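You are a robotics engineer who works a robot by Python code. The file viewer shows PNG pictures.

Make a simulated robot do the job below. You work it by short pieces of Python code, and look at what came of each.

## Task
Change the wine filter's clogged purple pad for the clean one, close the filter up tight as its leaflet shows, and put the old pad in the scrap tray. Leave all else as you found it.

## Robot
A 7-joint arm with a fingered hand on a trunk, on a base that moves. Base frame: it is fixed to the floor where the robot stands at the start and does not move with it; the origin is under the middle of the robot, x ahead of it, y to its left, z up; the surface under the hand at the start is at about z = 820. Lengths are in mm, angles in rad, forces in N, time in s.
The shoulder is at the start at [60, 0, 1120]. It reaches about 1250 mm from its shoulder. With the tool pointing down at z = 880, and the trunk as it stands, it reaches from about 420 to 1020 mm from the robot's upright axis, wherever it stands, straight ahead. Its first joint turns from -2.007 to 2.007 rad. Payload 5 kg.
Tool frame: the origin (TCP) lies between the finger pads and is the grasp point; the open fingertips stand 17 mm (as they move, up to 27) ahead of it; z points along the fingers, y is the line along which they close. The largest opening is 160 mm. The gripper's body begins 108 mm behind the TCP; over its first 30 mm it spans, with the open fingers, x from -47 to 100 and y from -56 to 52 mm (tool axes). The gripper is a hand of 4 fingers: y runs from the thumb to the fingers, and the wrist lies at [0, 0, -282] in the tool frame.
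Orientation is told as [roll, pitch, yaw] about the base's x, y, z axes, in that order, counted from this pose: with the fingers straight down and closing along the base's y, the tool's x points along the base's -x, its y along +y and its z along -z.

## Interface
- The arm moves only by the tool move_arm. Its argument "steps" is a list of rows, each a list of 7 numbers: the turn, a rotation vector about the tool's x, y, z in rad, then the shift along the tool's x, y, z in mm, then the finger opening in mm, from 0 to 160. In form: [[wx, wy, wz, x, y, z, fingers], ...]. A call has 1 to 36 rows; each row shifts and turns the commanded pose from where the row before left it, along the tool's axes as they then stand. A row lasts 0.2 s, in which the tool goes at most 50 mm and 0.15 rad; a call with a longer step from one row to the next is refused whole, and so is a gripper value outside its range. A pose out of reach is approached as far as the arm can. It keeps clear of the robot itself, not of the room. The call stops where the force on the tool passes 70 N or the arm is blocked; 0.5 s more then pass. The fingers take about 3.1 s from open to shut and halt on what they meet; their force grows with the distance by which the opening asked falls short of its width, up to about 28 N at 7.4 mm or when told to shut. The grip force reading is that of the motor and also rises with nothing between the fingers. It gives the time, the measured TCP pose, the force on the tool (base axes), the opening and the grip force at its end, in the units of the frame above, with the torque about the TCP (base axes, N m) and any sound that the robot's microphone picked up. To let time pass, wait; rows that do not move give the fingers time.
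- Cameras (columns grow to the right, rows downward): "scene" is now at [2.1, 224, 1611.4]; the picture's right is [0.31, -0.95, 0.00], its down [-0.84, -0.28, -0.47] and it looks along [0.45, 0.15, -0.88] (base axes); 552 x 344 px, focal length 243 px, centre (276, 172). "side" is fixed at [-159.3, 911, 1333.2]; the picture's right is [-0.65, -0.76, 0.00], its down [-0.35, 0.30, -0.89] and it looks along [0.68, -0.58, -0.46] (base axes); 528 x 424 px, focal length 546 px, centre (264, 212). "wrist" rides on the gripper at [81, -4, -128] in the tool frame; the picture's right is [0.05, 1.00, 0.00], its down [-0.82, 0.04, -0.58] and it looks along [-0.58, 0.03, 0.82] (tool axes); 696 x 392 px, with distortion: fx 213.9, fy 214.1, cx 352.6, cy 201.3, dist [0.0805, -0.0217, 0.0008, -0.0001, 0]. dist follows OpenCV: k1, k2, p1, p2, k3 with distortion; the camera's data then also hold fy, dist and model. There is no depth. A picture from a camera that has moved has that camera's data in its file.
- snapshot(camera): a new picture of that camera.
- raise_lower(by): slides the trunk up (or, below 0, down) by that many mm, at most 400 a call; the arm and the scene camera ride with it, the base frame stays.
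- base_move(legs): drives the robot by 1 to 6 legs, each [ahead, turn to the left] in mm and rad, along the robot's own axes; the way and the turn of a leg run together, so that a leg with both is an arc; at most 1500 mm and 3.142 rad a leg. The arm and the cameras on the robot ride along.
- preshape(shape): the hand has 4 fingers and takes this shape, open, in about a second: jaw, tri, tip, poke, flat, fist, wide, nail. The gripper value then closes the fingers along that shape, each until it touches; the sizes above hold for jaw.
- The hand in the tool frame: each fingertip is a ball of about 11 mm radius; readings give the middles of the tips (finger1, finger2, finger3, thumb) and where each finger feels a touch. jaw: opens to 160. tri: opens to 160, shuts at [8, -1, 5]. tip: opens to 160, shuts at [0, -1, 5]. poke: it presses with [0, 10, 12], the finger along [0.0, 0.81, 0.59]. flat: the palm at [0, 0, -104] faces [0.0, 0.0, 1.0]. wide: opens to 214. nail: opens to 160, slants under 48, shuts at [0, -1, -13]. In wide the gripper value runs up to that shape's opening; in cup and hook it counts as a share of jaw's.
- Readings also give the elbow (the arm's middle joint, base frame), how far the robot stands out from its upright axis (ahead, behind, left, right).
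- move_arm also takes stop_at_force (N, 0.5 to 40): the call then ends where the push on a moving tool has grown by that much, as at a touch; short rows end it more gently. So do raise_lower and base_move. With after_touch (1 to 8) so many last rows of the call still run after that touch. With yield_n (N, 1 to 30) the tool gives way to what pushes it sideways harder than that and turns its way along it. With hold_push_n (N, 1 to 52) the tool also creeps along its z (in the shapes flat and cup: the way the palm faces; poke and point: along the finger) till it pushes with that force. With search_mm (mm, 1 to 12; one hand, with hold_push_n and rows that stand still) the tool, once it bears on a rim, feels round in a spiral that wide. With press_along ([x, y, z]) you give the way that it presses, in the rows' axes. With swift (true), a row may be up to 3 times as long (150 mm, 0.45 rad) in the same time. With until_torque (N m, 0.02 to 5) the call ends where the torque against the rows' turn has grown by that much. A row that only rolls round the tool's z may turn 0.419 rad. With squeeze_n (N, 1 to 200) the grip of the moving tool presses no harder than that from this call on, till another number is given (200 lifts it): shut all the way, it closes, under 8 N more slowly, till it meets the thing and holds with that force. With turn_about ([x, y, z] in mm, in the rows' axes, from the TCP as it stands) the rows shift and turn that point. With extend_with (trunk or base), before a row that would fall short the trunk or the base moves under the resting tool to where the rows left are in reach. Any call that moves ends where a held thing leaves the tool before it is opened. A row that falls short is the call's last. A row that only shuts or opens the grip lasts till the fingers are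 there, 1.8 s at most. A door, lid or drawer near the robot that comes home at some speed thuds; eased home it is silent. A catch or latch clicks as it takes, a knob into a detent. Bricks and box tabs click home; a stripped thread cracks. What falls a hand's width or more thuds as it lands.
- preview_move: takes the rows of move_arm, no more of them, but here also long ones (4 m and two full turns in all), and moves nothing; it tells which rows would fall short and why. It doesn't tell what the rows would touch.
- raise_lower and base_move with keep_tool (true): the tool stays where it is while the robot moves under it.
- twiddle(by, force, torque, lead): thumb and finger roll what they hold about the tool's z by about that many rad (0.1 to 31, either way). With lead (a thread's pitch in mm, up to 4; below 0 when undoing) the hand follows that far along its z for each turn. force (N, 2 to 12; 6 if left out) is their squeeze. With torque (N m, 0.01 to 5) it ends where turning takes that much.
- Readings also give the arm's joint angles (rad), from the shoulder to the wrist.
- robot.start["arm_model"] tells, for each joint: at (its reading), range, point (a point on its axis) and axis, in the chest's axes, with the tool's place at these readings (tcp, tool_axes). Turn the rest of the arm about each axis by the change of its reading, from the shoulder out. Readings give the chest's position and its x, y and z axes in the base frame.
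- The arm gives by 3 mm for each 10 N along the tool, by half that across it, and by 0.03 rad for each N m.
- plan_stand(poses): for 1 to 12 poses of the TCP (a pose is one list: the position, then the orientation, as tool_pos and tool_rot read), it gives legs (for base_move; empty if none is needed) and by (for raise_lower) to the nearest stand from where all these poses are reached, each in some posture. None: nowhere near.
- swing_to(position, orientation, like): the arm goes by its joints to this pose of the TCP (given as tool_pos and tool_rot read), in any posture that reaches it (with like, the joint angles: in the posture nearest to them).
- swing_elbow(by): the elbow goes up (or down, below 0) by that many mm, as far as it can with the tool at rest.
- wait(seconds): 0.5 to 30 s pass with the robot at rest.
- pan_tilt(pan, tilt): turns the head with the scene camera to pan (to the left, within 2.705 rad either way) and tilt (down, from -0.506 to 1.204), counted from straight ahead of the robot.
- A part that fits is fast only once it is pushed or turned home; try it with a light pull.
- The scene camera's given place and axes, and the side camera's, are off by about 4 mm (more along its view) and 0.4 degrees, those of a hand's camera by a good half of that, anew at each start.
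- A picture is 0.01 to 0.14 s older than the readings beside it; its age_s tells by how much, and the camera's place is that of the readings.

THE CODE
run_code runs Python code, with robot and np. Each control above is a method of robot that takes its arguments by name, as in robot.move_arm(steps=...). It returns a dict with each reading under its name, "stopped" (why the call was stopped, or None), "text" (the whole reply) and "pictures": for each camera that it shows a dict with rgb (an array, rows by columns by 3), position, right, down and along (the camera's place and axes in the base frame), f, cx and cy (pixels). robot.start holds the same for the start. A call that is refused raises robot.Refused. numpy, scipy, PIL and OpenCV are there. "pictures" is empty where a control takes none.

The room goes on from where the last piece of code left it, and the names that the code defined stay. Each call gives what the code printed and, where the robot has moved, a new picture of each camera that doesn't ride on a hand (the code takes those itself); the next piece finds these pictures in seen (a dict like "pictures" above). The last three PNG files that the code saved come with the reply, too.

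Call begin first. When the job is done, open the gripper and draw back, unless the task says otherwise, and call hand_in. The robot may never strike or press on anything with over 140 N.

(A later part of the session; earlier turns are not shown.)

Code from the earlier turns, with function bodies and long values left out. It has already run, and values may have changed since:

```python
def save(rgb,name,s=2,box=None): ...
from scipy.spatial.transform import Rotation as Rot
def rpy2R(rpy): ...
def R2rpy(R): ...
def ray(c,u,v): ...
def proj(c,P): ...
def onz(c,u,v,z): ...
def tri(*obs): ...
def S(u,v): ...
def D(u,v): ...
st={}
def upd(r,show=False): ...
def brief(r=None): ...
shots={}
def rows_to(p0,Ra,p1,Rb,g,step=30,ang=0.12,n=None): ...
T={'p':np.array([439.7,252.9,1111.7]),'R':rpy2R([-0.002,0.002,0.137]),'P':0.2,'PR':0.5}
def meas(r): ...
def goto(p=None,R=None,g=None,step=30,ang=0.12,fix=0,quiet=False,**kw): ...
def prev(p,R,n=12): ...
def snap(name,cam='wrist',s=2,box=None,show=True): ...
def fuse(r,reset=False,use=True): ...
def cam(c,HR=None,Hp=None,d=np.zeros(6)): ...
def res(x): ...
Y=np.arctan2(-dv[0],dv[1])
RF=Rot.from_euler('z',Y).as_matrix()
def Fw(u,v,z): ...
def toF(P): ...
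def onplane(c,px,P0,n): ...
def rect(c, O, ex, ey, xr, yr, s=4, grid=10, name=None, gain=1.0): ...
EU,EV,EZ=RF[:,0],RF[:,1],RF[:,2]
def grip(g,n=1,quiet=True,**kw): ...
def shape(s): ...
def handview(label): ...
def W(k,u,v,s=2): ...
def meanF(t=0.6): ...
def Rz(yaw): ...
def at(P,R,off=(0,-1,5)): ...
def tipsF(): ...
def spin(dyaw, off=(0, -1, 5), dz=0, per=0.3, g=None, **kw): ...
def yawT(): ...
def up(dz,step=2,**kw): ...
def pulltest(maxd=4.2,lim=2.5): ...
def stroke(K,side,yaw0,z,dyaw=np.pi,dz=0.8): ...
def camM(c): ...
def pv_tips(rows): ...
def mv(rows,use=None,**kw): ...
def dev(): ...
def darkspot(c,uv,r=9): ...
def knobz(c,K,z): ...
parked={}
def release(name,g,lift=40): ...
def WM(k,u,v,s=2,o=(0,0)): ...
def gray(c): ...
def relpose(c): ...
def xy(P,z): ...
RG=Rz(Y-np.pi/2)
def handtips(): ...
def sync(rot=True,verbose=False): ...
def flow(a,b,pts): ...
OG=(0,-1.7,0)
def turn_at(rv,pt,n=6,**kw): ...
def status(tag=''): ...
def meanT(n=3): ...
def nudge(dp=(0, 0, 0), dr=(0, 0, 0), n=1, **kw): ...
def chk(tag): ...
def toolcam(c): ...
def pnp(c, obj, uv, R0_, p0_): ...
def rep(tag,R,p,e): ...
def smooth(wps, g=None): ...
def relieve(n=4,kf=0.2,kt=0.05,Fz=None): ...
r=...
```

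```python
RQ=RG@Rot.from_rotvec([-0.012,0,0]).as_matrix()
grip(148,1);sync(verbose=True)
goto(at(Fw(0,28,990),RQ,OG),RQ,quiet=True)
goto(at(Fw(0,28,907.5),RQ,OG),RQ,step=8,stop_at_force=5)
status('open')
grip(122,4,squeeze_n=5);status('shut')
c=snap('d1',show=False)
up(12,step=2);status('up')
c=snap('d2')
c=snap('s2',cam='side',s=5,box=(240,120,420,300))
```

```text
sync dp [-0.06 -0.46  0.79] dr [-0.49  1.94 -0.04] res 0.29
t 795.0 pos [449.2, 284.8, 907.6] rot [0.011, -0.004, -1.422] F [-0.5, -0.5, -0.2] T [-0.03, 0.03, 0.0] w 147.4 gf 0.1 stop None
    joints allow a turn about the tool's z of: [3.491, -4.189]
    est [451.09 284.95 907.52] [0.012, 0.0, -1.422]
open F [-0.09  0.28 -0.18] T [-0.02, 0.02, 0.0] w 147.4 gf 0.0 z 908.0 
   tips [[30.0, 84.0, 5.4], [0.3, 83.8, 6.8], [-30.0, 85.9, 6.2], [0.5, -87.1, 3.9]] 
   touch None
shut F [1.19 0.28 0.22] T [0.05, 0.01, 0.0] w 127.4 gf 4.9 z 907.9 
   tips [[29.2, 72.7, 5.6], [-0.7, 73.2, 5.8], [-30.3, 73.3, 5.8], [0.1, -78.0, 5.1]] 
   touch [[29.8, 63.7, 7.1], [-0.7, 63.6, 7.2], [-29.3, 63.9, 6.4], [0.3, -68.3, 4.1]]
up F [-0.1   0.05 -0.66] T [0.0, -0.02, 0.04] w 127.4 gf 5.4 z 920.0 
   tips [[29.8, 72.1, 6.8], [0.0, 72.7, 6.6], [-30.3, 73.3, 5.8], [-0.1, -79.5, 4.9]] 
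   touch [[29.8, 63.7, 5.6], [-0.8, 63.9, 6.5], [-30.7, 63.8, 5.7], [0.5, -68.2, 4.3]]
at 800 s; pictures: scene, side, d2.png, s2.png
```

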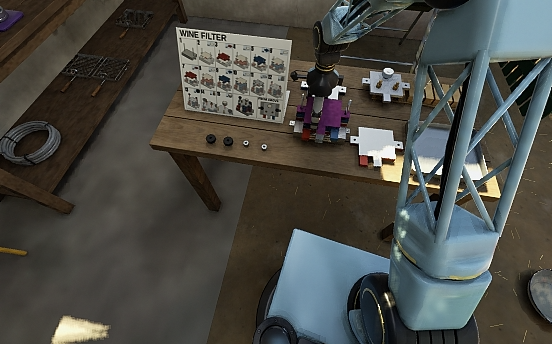

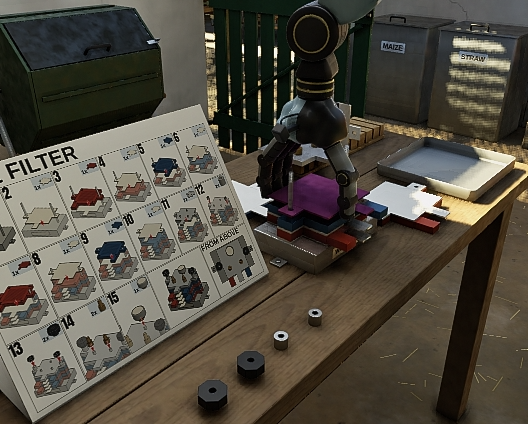

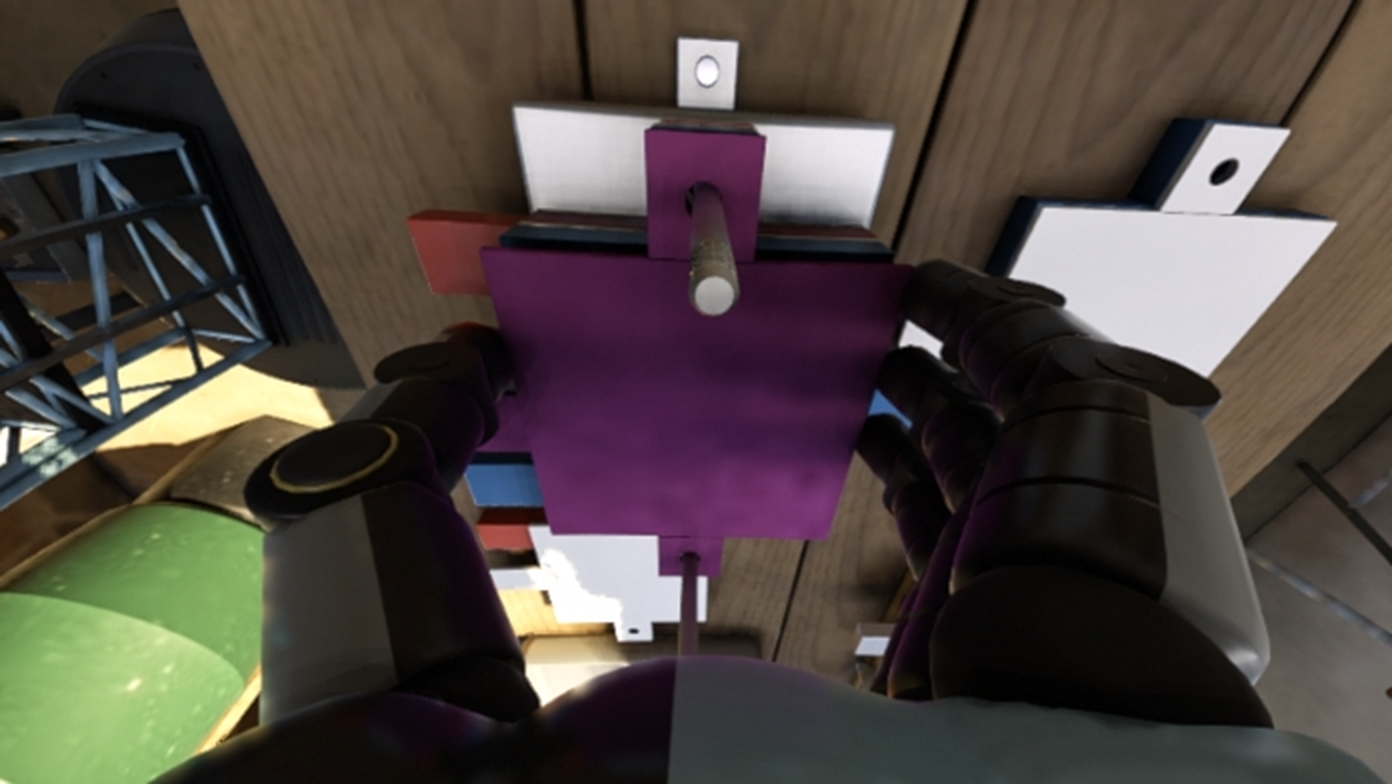

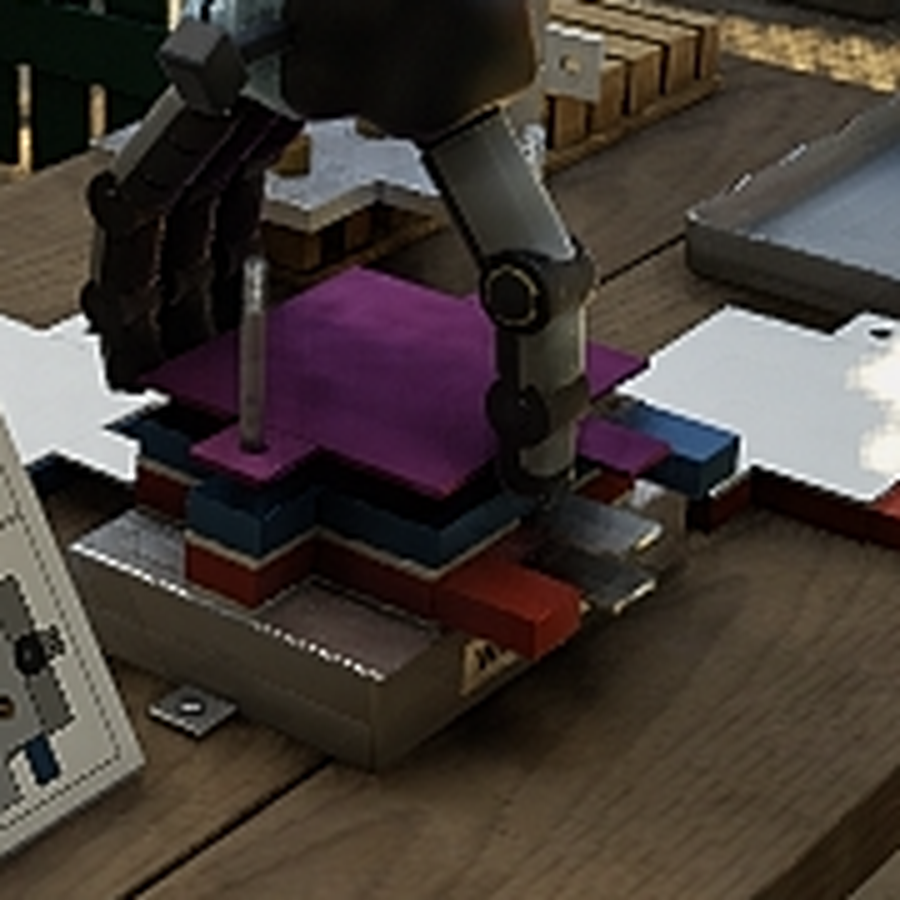

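```python
for i in range(3):
    r=up(31,step=4,stop_at_force=3);brief()
    if r['stopped']: break
c=snap('d3',show=False)
if not r['stopped']:
    off=T['p']-Fw(0,0,T['p'][2])
    pB=Fw(-32,-468,T['p'][2])+off
    r=mv(smooth([(pB,None,22),(xy(pB,875),None,10)]));brief()
c=snap('d4')
```

```text
t 802.2 pos [451.7, 284.9, 950.2] rot [0.011, -0.004, -1.422] F [0.1, -0.1, -0.6] T [-0.04, 0.0, -0.02] w 127.4 gf 4.7 stop None
    touch: [[29.6, 64.4, 6.3], [0.2, 64.0, 5.9], [-30.3, 64.2, 5.5], [0.4, -68.8, 4.9]] | joints allow a turn about the tool's z of: [3.491, -4.189]
t 804.2 pos [451.4, 284.3, 981.3] rot [0.011, -0.004, -1.422] F [0.4, -1.7, -0.8] T [0.01, -0.01, -0.04] w 127.5 gf 5.0 stop None
    touch: [[29.9, 64.4, 5.6], [0.3, 64.2, 6.3], [-30.6, 63.9, 6.4], [-0.8, -68.4, 4.0]] | joints allow a turn about the tool's z of: [3.491, -4.189]
t 806.2 pos [449.0, 284.9, 1013.1] rot [0.013, -0.003, -1.422] F [0.0, -0.2, 0.8] T [0.02, 0.03, 0.0] w 127.5 gf 4.5 stop None
    touch: [[30.0, 64.3, 5.8], [-0.5, 64.3, 7.1], [-30.2, 63.7, 6.2], [0.1, -68.4, 3.5]] | joints allow a turn about the tool's z of: [3.491, -4.189]
t 812.8 pos [489.1, -182.7, 874.2] rot [0.011, -0.001, -1.422] F [0.3, -0.3, -0.5] T [0.0, 0.01, -0.03] w 128.1 gf 4.5 stop None
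    touch: [[30.2, 63.8, 5.9], [0.0, 64.3, 7.4], [-30.5, 63.7, 7.6], [0.6, -67.8, 3.0]] | joints allow a turn about the tool's z of: [4.363, -3.491]
at 813 s; pictures: scene, side, d4.png
```

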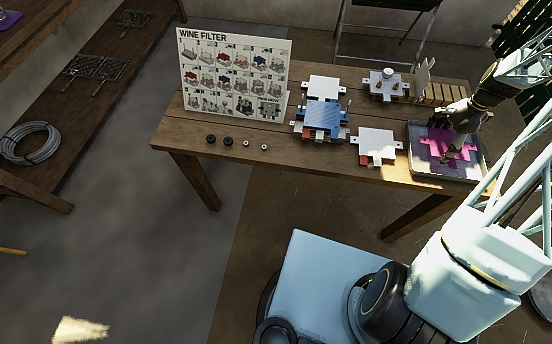

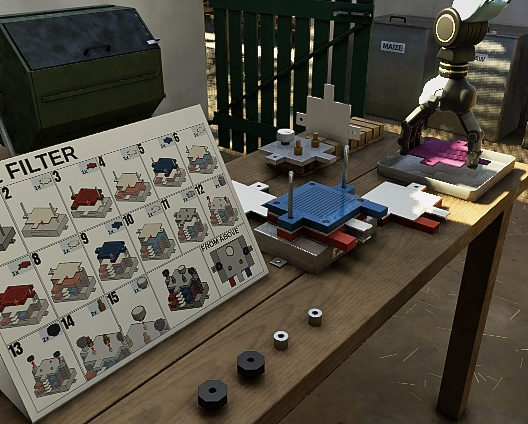

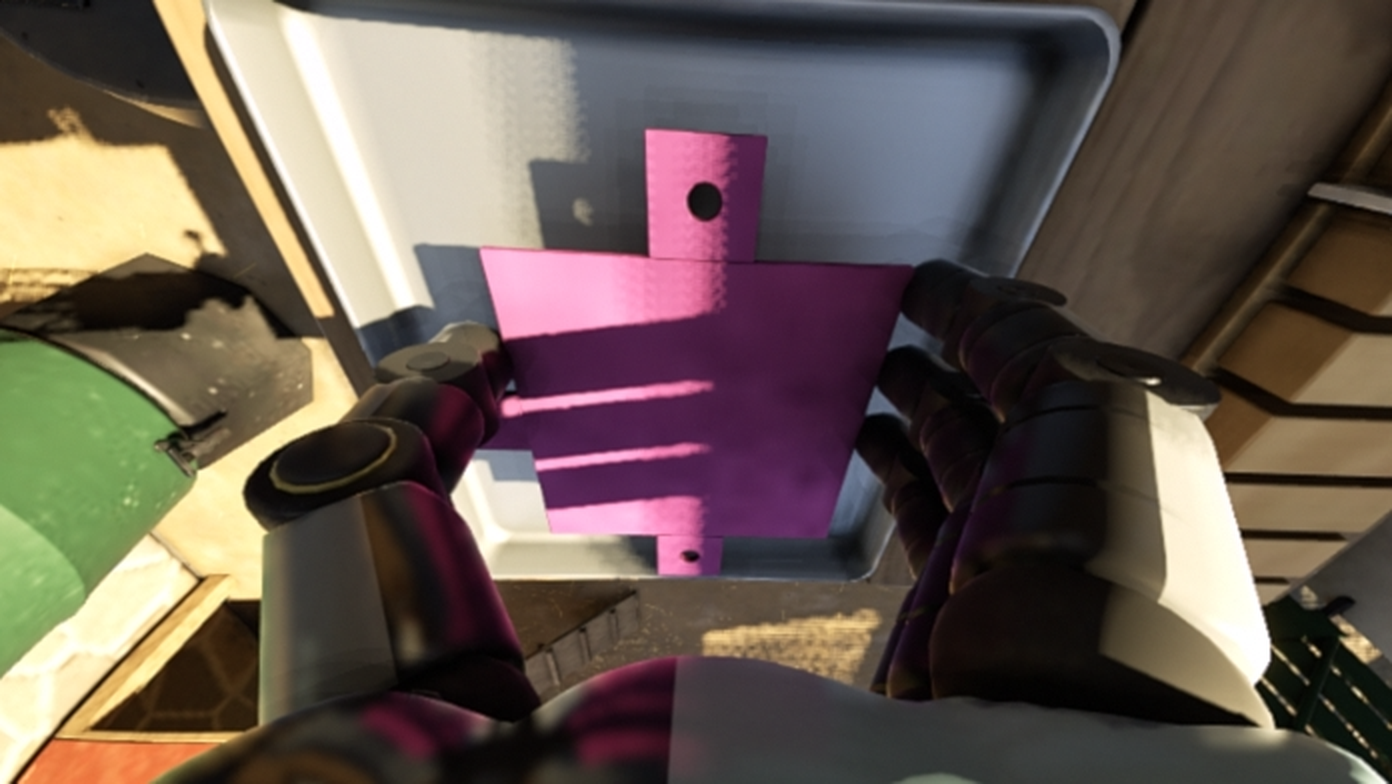

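```python
r=up(-40,step=2.5,stop_at_force=3);brief();print(toF(T['p']))
up(0.8)
grip(144,3);print(meanF())
sync();goto(T['p']+[0,0,90],step=15,quiet=True)
c=snap('d5')
```

```text
t 816.5 pos [488.4, -182.7, 841.2] rot [0.01, -0.001, -1.422] F [-1.0, -0.7, 0.8] T [-0.02, 0.09, -0.02] w 128.0 gf 5.1 stop stopped in row 16: the force on the tool changed by as much as was asked; the commanded pose now lies on the row's line, as far along as the tool got
    touch: [[29.6, 64.2, 6.0], [0.1, 64.0, 6.3], [-29.7, 64.4, 7.6], [-0.1, -72.0, 7.4]] | joints allow a turn about the tool's z of: [4.363, -3.491] | stopped in row 16: the force on the tool changed by as much as was asked; the commanded pose now lies on the row's line, as far along as the tool got
[ -31.06 -439.99  841.15]
[ 0.15 -0.15  0.63]
at 821 s; pictures: scene, side, d5.png
```

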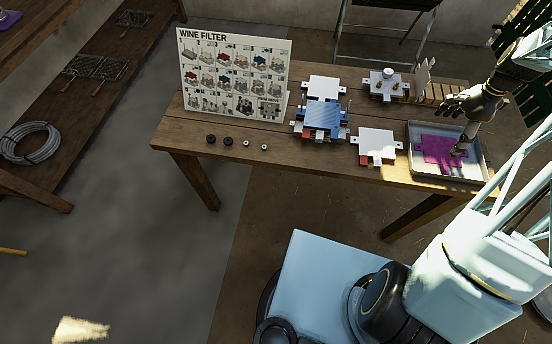

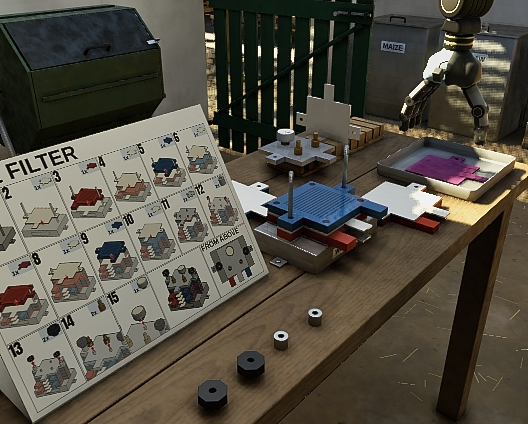

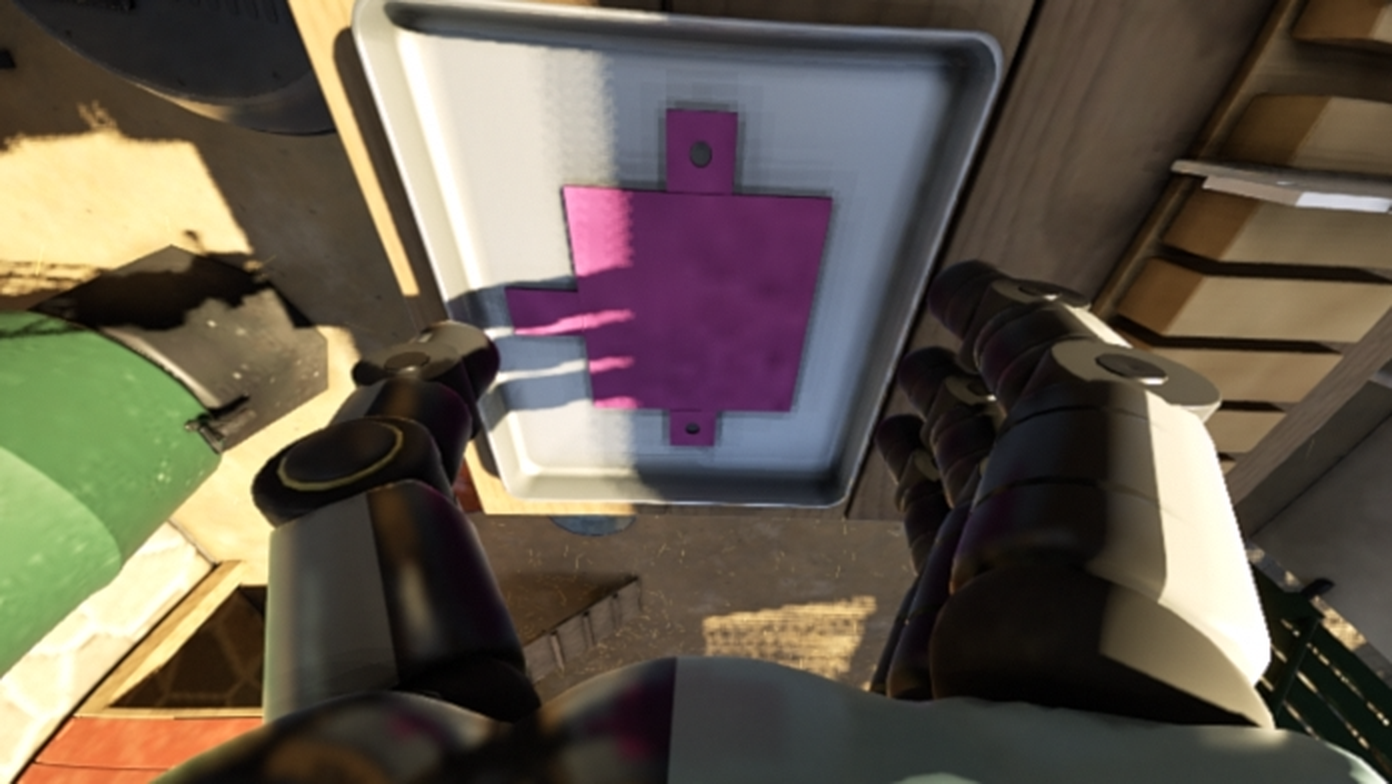

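```python
al=np.radians(10);ph=np.radians(5.7)
zt_=-EV*np.cos(al)-EZ*np.sin(al);xt_=-EV*np.sin(al)+EZ*np.cos(al)
RH=np.stack([xt_,np.cross(zt_,xt_),zt_],1)
RH=Rot.from_rotvec(EV*ph).as_matrix()@RH
print(RF.T@RH)
goto(xy(T['p'],1060),quiet=True)
goto(Fw(120,-250,1090),Rz(Y),quiet=True)
goto(Fw(200,-280,1090),Rz(Y+np.pi/2))
print(st['r']['joint angles'])
rows=smooth([(Fw(249,-300,1050),RH,18),(Fw(249,-320,965),RH,6),(Fw(249,-384,947.5),RH,5)])
print(robot.preview_move(steps=rows)['text'])
```

```text
[[ 0.1  -1.   -0.02]
 [-0.17  0.   -0.98]
 [ 0.98  0.1  -0.17]]
t 828.6 pos [691.4, 9.9, 1089.3] rot [0.002, 0.004, 1.72] F [-1.2, -0.5, 0.0] T [0.0, 0.01, 0.0] w 144.1 gf 0.1 stop None
    joints allow a turn about the tool's z of: [6.283, 0.0]
    est [ 692.81    9.71 1090.  ] [0.0, 0.0, 1.719]
[0.309, 0.859, 0.681, 1.052, -0.508, 1.386, -3.014]
every row is in reach
fingertips at the last pose, as now bent (base frame): [[680.0, -108.0, 984.0], [677.0, -104.0, 954.0], [673.0, -100.0, 925.0], [840.0, -77.0, 938.0]]
at 829 s; pictures: scene, side
```

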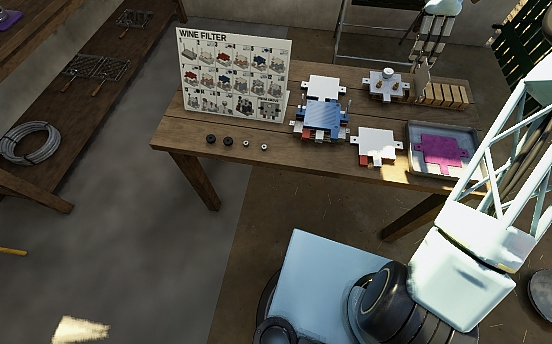

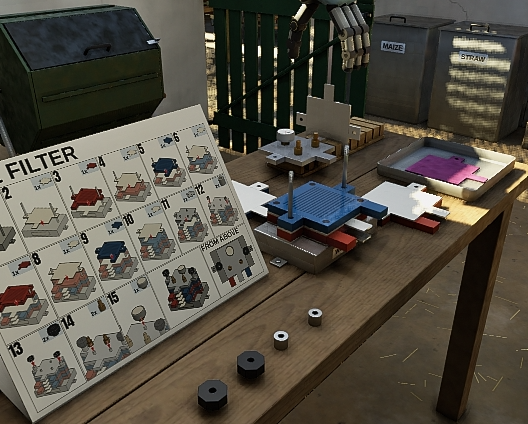

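```python
r=mv(smooth([(Fw(249,-300,1050),RH,20)]));brief();print(r['joint angles'],r['elbow'])
sync(verbose=True)
grip(152,1)
goto(Fw(249,-325,975),RH,step=15);print(st['r']['joint angles'],st['r']['elbow'])
c=snap('e0')
```

```text
t 833.0 pos [744.1, -3.1, 1049.6] rot [0.496, 1.372, 2.207] F [1.1, 1.3, -0.8] T [0.01, 0.02, -0.03] w 144.1 gf 0.1 stop None
    joints allow a turn about the tool's z of: [5.76, -0.175]
[-0.281, 1.143, 0.066, 0.939, -1.382, 1.665, -2.697] [308.4, 133.6, 1284.9]
sync dp [-0.25  0.79 -0.39] dr [0.94 1.36 2.07] res 0.17
t 835.2 pos [749.3, -28.8, 978.1] rot [0.495, 1.372, 2.205] F [0.9, -0.3, 0.0] T [0.05, 0.02, -0.02] w 151.6 gf 0.1 stop None
    joints allow a turn about the tool's z of: [5.76, -0.349]
    est [747.93 -27.54 975.  ] [0.522, 1.37, 2.232]
[-0.251, 1.227, 0.063, 0.935, -1.395, 1.621, -2.625] [322.7, 123.6, 1246.0]
at 835 s; pictures: scene, side, e0.png
```

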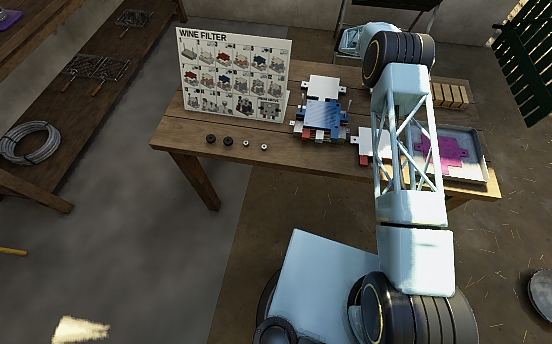

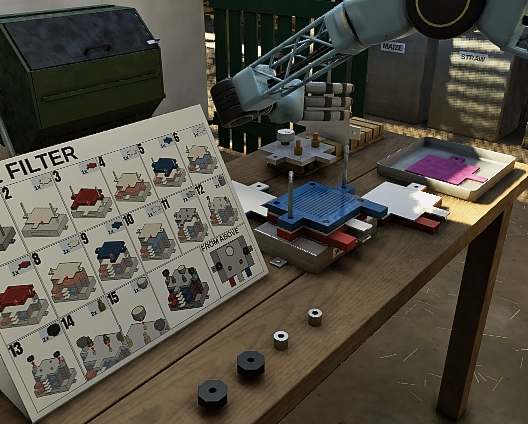

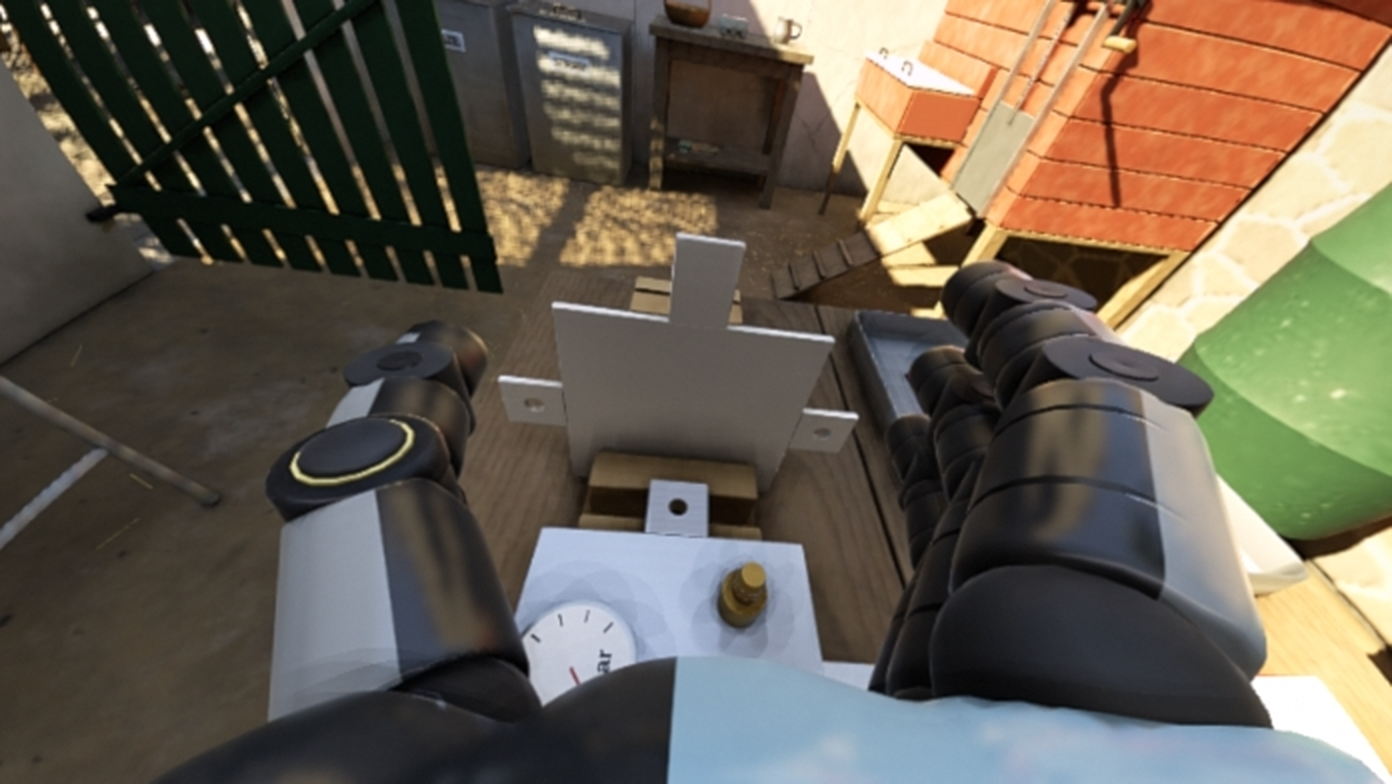

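```python
save(c['rgb'],'a.png',6,(240,105,440,275))
```

```text
at 835 s; pictures: a.png
```

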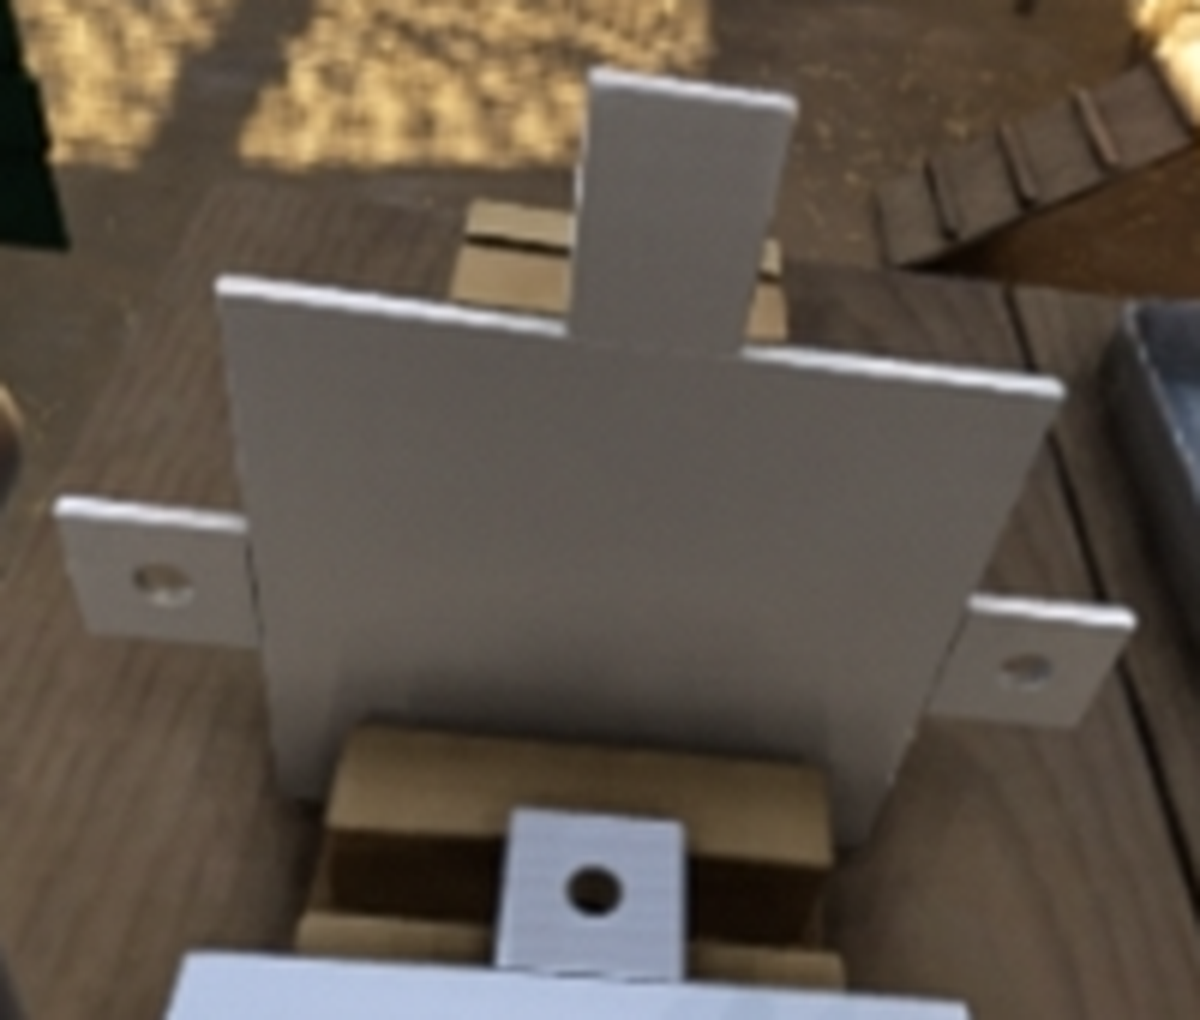

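```python
obj=[(-106,-14,0),(-106,14,0),(-66,-66,0),(-66,66,0),(-66,-14,0),(-66,14,0),(-16,-99,0),(-16,99,0),(16,-99,0),(16,99,0),(0,-83,0),(0,83,0),(-16,-66,0),(-16,66,0)]
uv=np.array([(591,82),(794,109),(218,295),(1062,396),(568,337),(743,360),(56,515),(1134,627),(88,635),(1080,729),(163,585),(1025,672),(246,531),(969,610)])/6-.5+[240,105]
Rp0=np.stack([-EZ,-EU,EV],1)
for f in (cam,camM):
    Rp,pp_,e=pnp(f(shots['e0']),obj,uv,Rp0,Fw(249,-381,893.5));print(e,toF(pp_),RF.T@Rot.from_matrix(Rp@Rp0.T).as_rotvec()*1000)
    print([toF(Rp@np.array(q)+pp_) for q in [(-45,-66,-2),(-45,66,-2),(-16,80,0),(-66,66,0)]])
```

```text
0.3553506380627402 [ 248.28 -378.44  892.61] [2.93 8.1  3.45]
[array([ 314.65, -380.35,  937.06]), array([ 182.66, -380.8 ,  938.13]), array([ 168.42, -378.77,  909.25]), array([ 182.82, -378.87,  959.14])]
0.35535063806263706 [ 249.84 -379.82  895.65] [3.84 2.56 2.22]
[array([ 315.96, -381.84,  940.48]), array([ 183.96, -382.14,  940.81]), array([ 169.88, -380.06,  911.86]), array([ 184.01, -380.22,  961.82])]
at 835 s; pictures: none, as the robot has not moved
```

```python
goto(Fw(247.2,-345,950),RH,step=8,stop_at_force=3)
c=snap('e1',show=False)
r=goto(Fw(247.2,-382.5,947.5),RH,step=4,stop_at_force=2)
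status('open')
c=snap('e2')
c=snap('s2',cam='side',s=5,box=(220,40,400,220))
```

```text
t 836.9 pos [750.1, -49.2, 949.5] rot [0.538, 1.369, 2.247] F [0.4, 0.1, 0.6] T [-0.02, -0.03, 0.0] w 151.6 gf 0.1 stop None
    joints allow a turn about the tool's z of: [5.585, -0.349]
    est [749.11 -47.59 950.  ] [0.522, 1.37, 2.232]
t 839.4 pos [754.8, -84.7, 948.9] rot [0.538, 1.369, 2.247] F [-0.1, 0.6, -0.2] T [0.04, 0.02, -0.03] w 151.6 gf 0.0 stop None
    joints allow a turn about the tool's z of: [5.585, -0.349]
    est [754.67 -84.67 947.5 ] [0.522, 1.37, 2.232]
open F [0.3  0.07 0.21] T [0.03, -0.03, 0.0] w 151.6 gf 0.0 z 948.8 
   tips [[30.5, 87.1, 6.8], [0.0, 85.6, 6.8], [-30.1, 85.8, 6.6], [-0.1, -89.0, 4.0]] 
   touch None
at 840 s; pictures: scene, side, e2.png, s2.png
```

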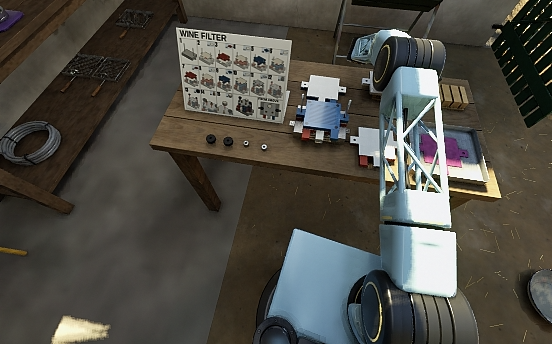

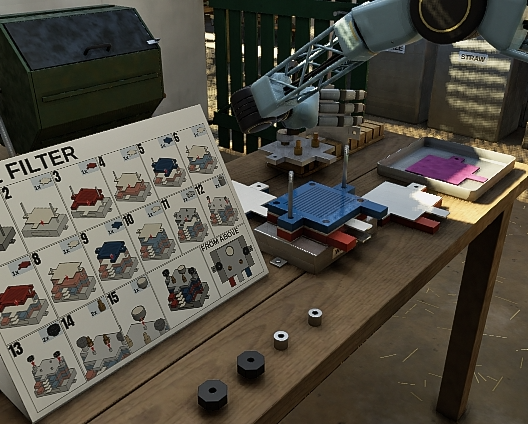

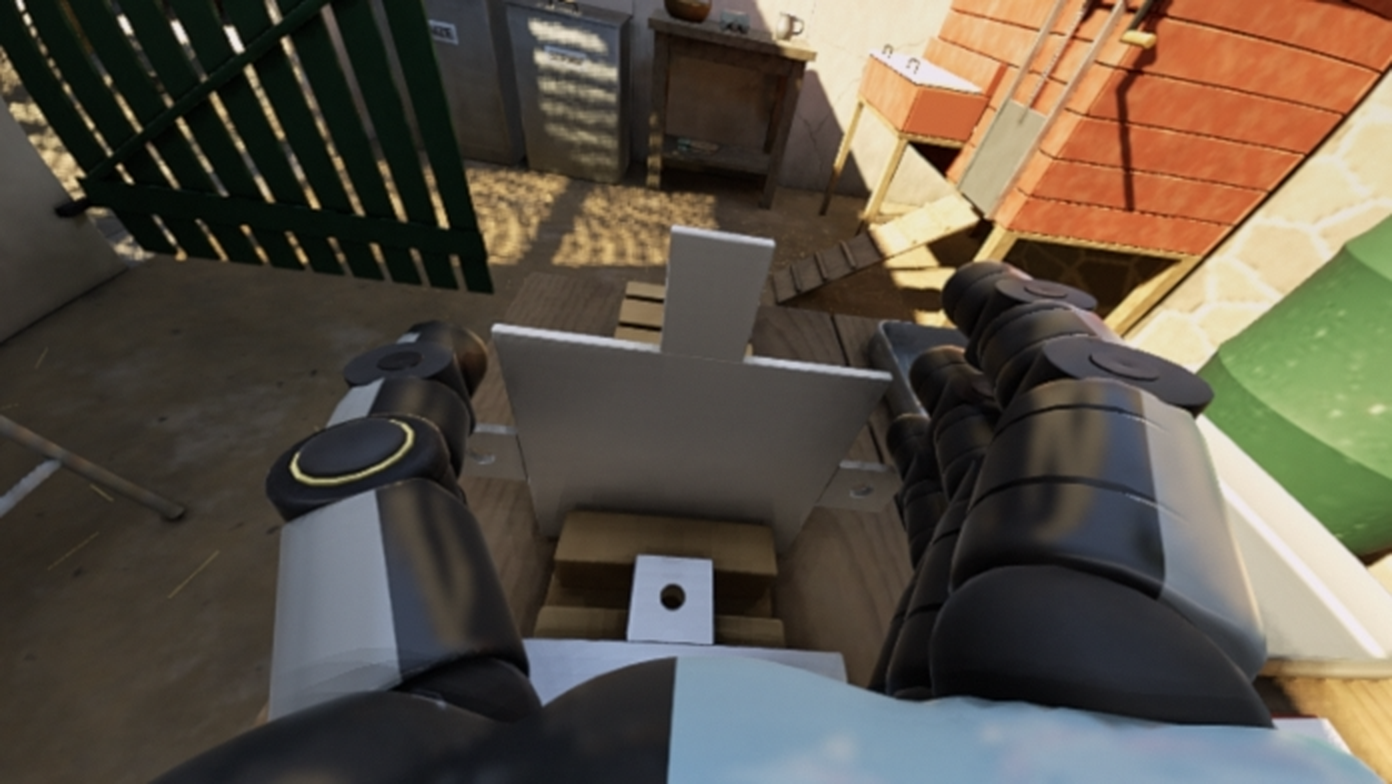

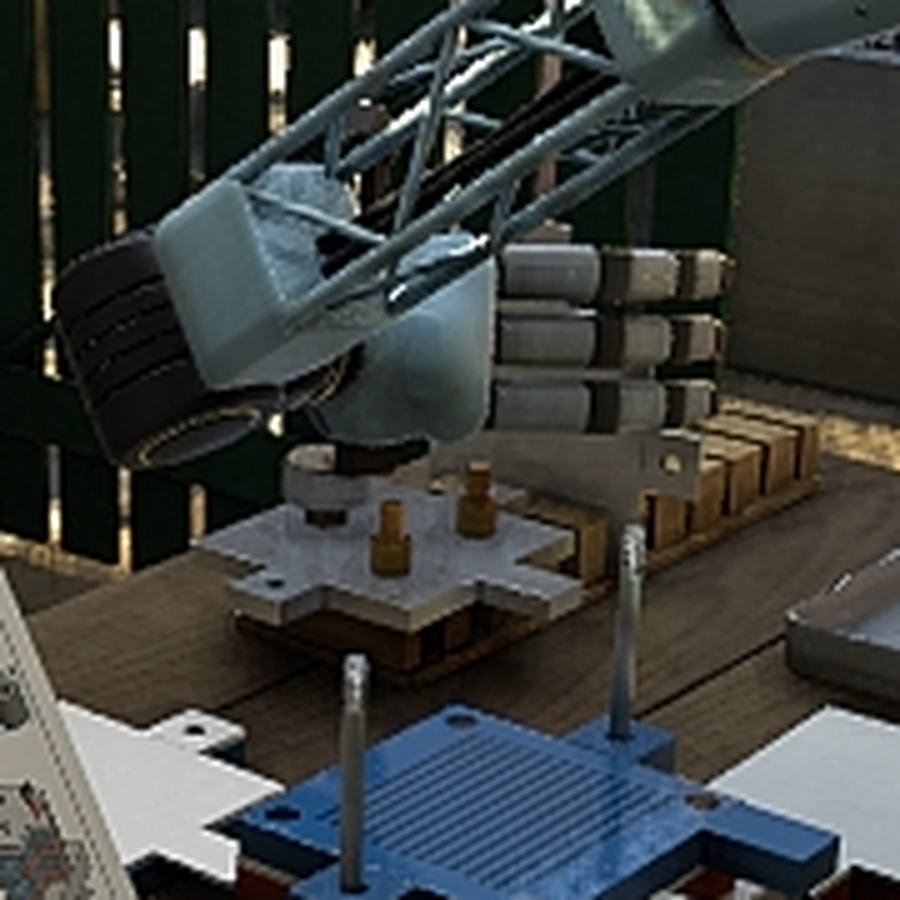

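```python
obj=[(-106,-14,0),(-106,14,0),(-66,-66,0),(-66,66,0),(-66,-14,0),(-66,14,0),(-16,-66,0),(-16,66,0),(0,-83,0),(0,83,0)]
uv=np.array([(671,233),(774,246),(492,331),(891,379),(662,354),(744,362),(515,433),(840,468),(483,459),(861,491)])/2-.5
Rt,pt,e=pnp(toolcam(shots['e2']),obj,uv,T['R'].T@Rp0,T['R'].T@(Fw(249,-379,893.5)-T['p']))
print(e,[ (Rt.T@(np.array(f)-pt)) for f in st['r']['fingertips']])
```

```text
0.7555474427981962 [array([-92.87,  84.89, -14.31]), array([-62.78,  86.32,  -9.29]), array([-33.29,  89.39,  -4.13]), array([-46.06, -87.49,  -7.37])]
at 840 s; pictures: none, as the robot has not moved
```

```python
goto(Fw(247.2,-380.5,944.5),RH,step=2,stop_at_force=2,quiet=True)
grip(120,4,squeeze_n=6);status('shut')
c=snap('e3',show=False)
r=up(12,step=2,stop_at_force=3);status('up')
c=snap('e4')
```

```text
shut F [ 0.11 -0.37  0.03] T [-0.01, -0.01, 0.07] w 123.5 gf 6.0 z 945.3 
   tips [[30.1, 67.8, 7.4], [-1.0, 73.4, 5.4], [-29.3, 71.9, 6.0], [0.0, -77.2, 4.7]] 
   touch [None, [0.0, 66.4, 0.2], [-29.3, 63.0, 5.7], [-1.3, -66.7, 1.1]]
up F [ 0.2  -0.31  0.28] T [-0.04, 0.0, 0.02] w 123.4 gf 6.0 z 956.7 
   tips [[30.1, 67.8, 7.4], [-1.0, 73.4, 5.4], [-29.3, 71.9, 6.0], [0.0, -77.2, 4.7]] 
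   touch [None, [0.8, 65.9, -0.3], [-29.8, 62.7, 5.1], [-0.9, -66.7, 0.9]]
at 846 s; pictures: scene, side, e4.png
```

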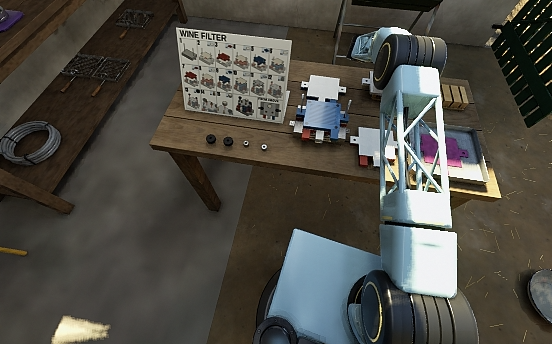

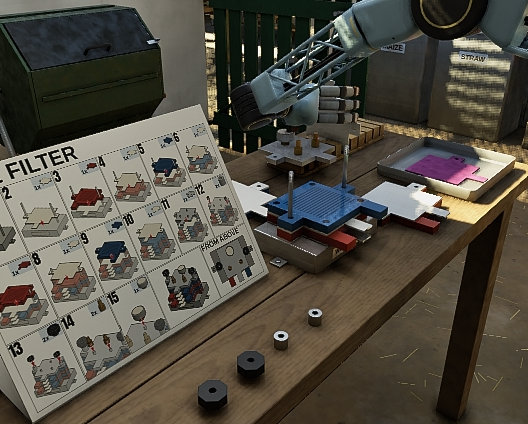

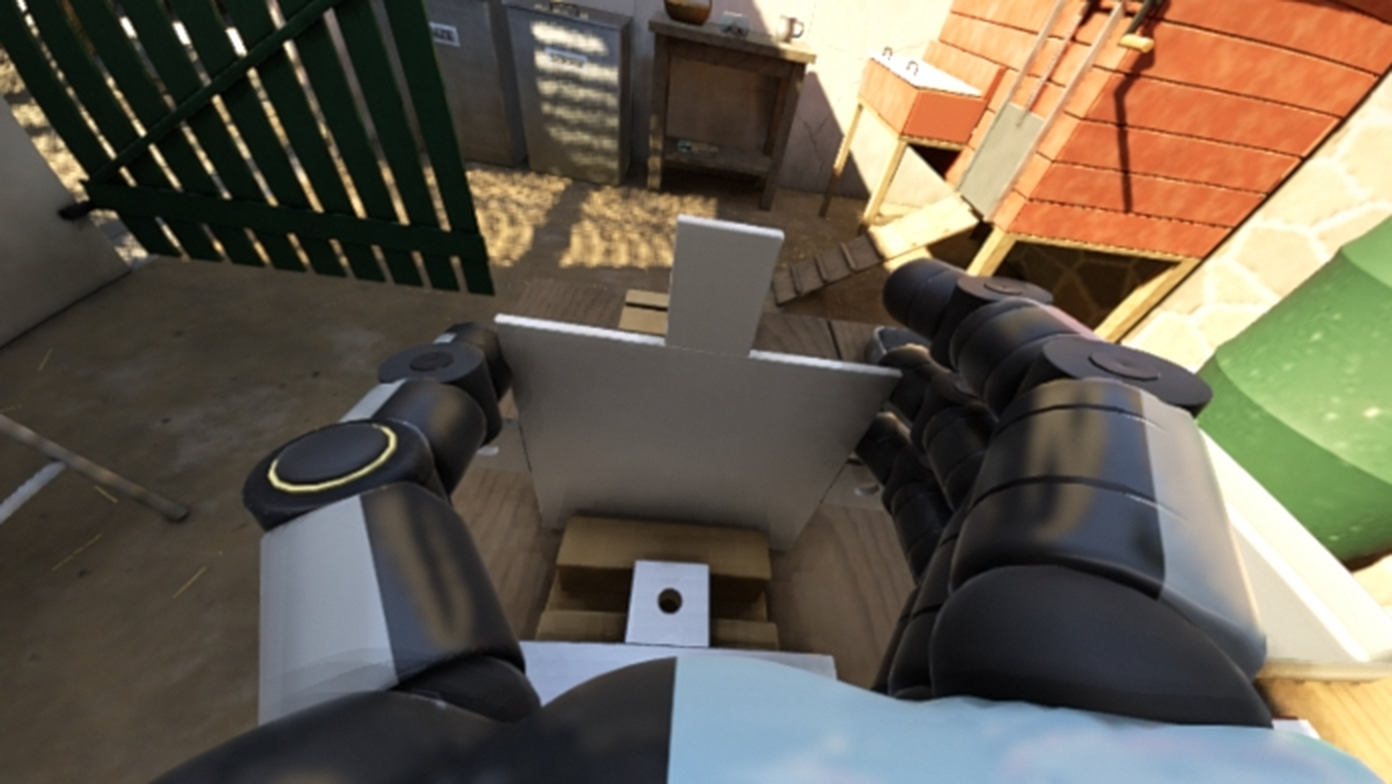

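```python
ppd=np.array([(678,222),(783,236),(495,320),(900,375),(667,346),(750,356)])/2-.5
print(flow(shots['e3'],shots['e4'],ppd).T)
r=up(30,step=3,stop_at_force=3);brief()
r=mv(smooth([(T['p']+[0,0,95],None,8)]));brief()
c=snap('e5',show=False);print(flow(shots['e3'],c,ppd).T)
# pad pose in tool (first guess): orientation
Rt0=RH.T@Rp0
Rpad1=Rot.from_rotvec(-EU*0+EU*np.pi/2).as_matrix()@Rp0;print(RF.T@Rpad1)
R1=Rpad1@Rt0.T
rows=smooth([(Fw(200,-280,1095),R1,24)])
print(robot.preview_move(steps=rows)['text'].split('\n')[0])
```

```text
[[-3.7  -0.04  0.   -0.01 -0.55 -0.03]
 [ 0.06  0.03 -0.06  0.07  0.16  0.03]]
t 848.0 pos [754.4, -83.3, 987.4] rot [0.539, 1.367, 2.244] F [0.8, 0.0, -0.7] T [0.03, 0.01, -0.01] w 123.3 gf 5.9 stop None
    touch: [-, [1.4, 66.3, -1.1], [-30.5, 63.4, 5.8], [-1.1, -67.0, 1.2]] | joints allow a turn about the tool's z of: [5.585, -0.349]
t 849.9 pos [753.7, -83.4, 1082.6] rot [0.534, 1.368, 2.243] F [0.0, -0.2, -0.8] T [-0.01, 0.0, 0.02] w 123.3 gf 6.1 stop None
    touch: [-, [0.5, 65.7, -0.8], [-29.2, 63.2, 5.6], [-0.6, -67.7, 0.6]] | joints allow a turn about the tool's z of: [5.76, -0.175]
[[  0.22  -0.06   0.58 270.48  -0.52   0.28]
 [  0.04   0.48  -0.18 105.89   0.09   0.05]]
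[[-0. -1.  0.]
 [ 1. -0.  0.]
 [-0.  0.  1.]]
every row is in reach
at 850 s; pictures: scene, side
```

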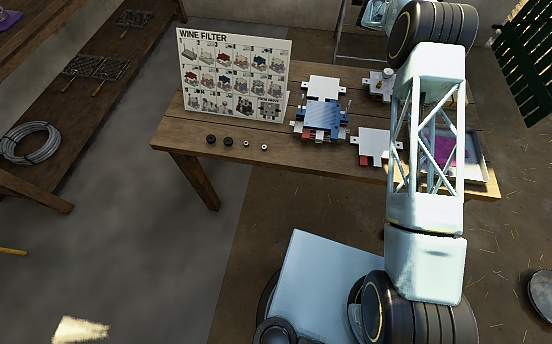

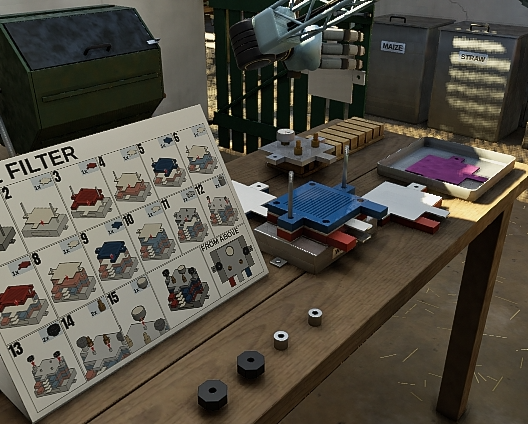

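```python
R1=Rot.from_rotvec([0,0,-0.5]).as_matrix()@Rpad1@Rt0.T
rows=smooth([(Fw(170,-260,1090),R1,26)])
print(robot.preview_move(steps=rows)['text'].split('\n')[0])
r=mv(rows);brief();print(r['joint angles'])
c=snap('e6',show=False)
R2=RF@Rt0.T
rows=smooth([(Fw(-48,0,1030),R2,24)])
print(robot.preview_move(steps=rows)['text'].split('\n')[0])
r=mv(rows);brief();print(r['joint angles'])
sync(verbose=True)
c=snap('e7')
c=snap('s2',cam='side',s=5,box=(240,60,420,260))
```

```text
every row is in reach
t 855.6 pos [659.0, 23.1, 1091.8] rot [-0.001, -0.172, 1.322] F [0.0, 0.2, -0.8] T [-0.04, -0.02, 0.02] w 123.2 gf 6.0 stop None
    touch: [-, [-0.3, 65.4, -0.8], [-30.2, 62.8, 6.0], [-1.4, -66.6, 1.5]] | joints allow a turn about the tool's z of: [6.283, -0.698]
[0.414, 0.761, 0.688, 1.25, -0.312, 1.206, -2.681]
every row is in reach
t 860.8 pos [405.0, 249.0, 1030.6] rot [-0.003, -0.17, 0.256] F [-0.4, -0.6, 0.0] T [0.0, 0.03, 0.02] w 123.2 gf 6.7 stop None
    touch: [-, [-0.2, 66.6, -1.0], [-30.1, 63.0, 6.3], [-2.2, -67.3, 0.7]] | joints allow a turn about the tool's z of: [5.411, -2.618]
[-0.063, 0.319, 0.443, 2.014, -0.279, 0.688, -1.147]
sync dp [-0.91 -0.95  0.85] dr [ 0.42 -0.09  0.67] res 0.2
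at 861 s; pictures: scene, side, e7.png, s2.png
```

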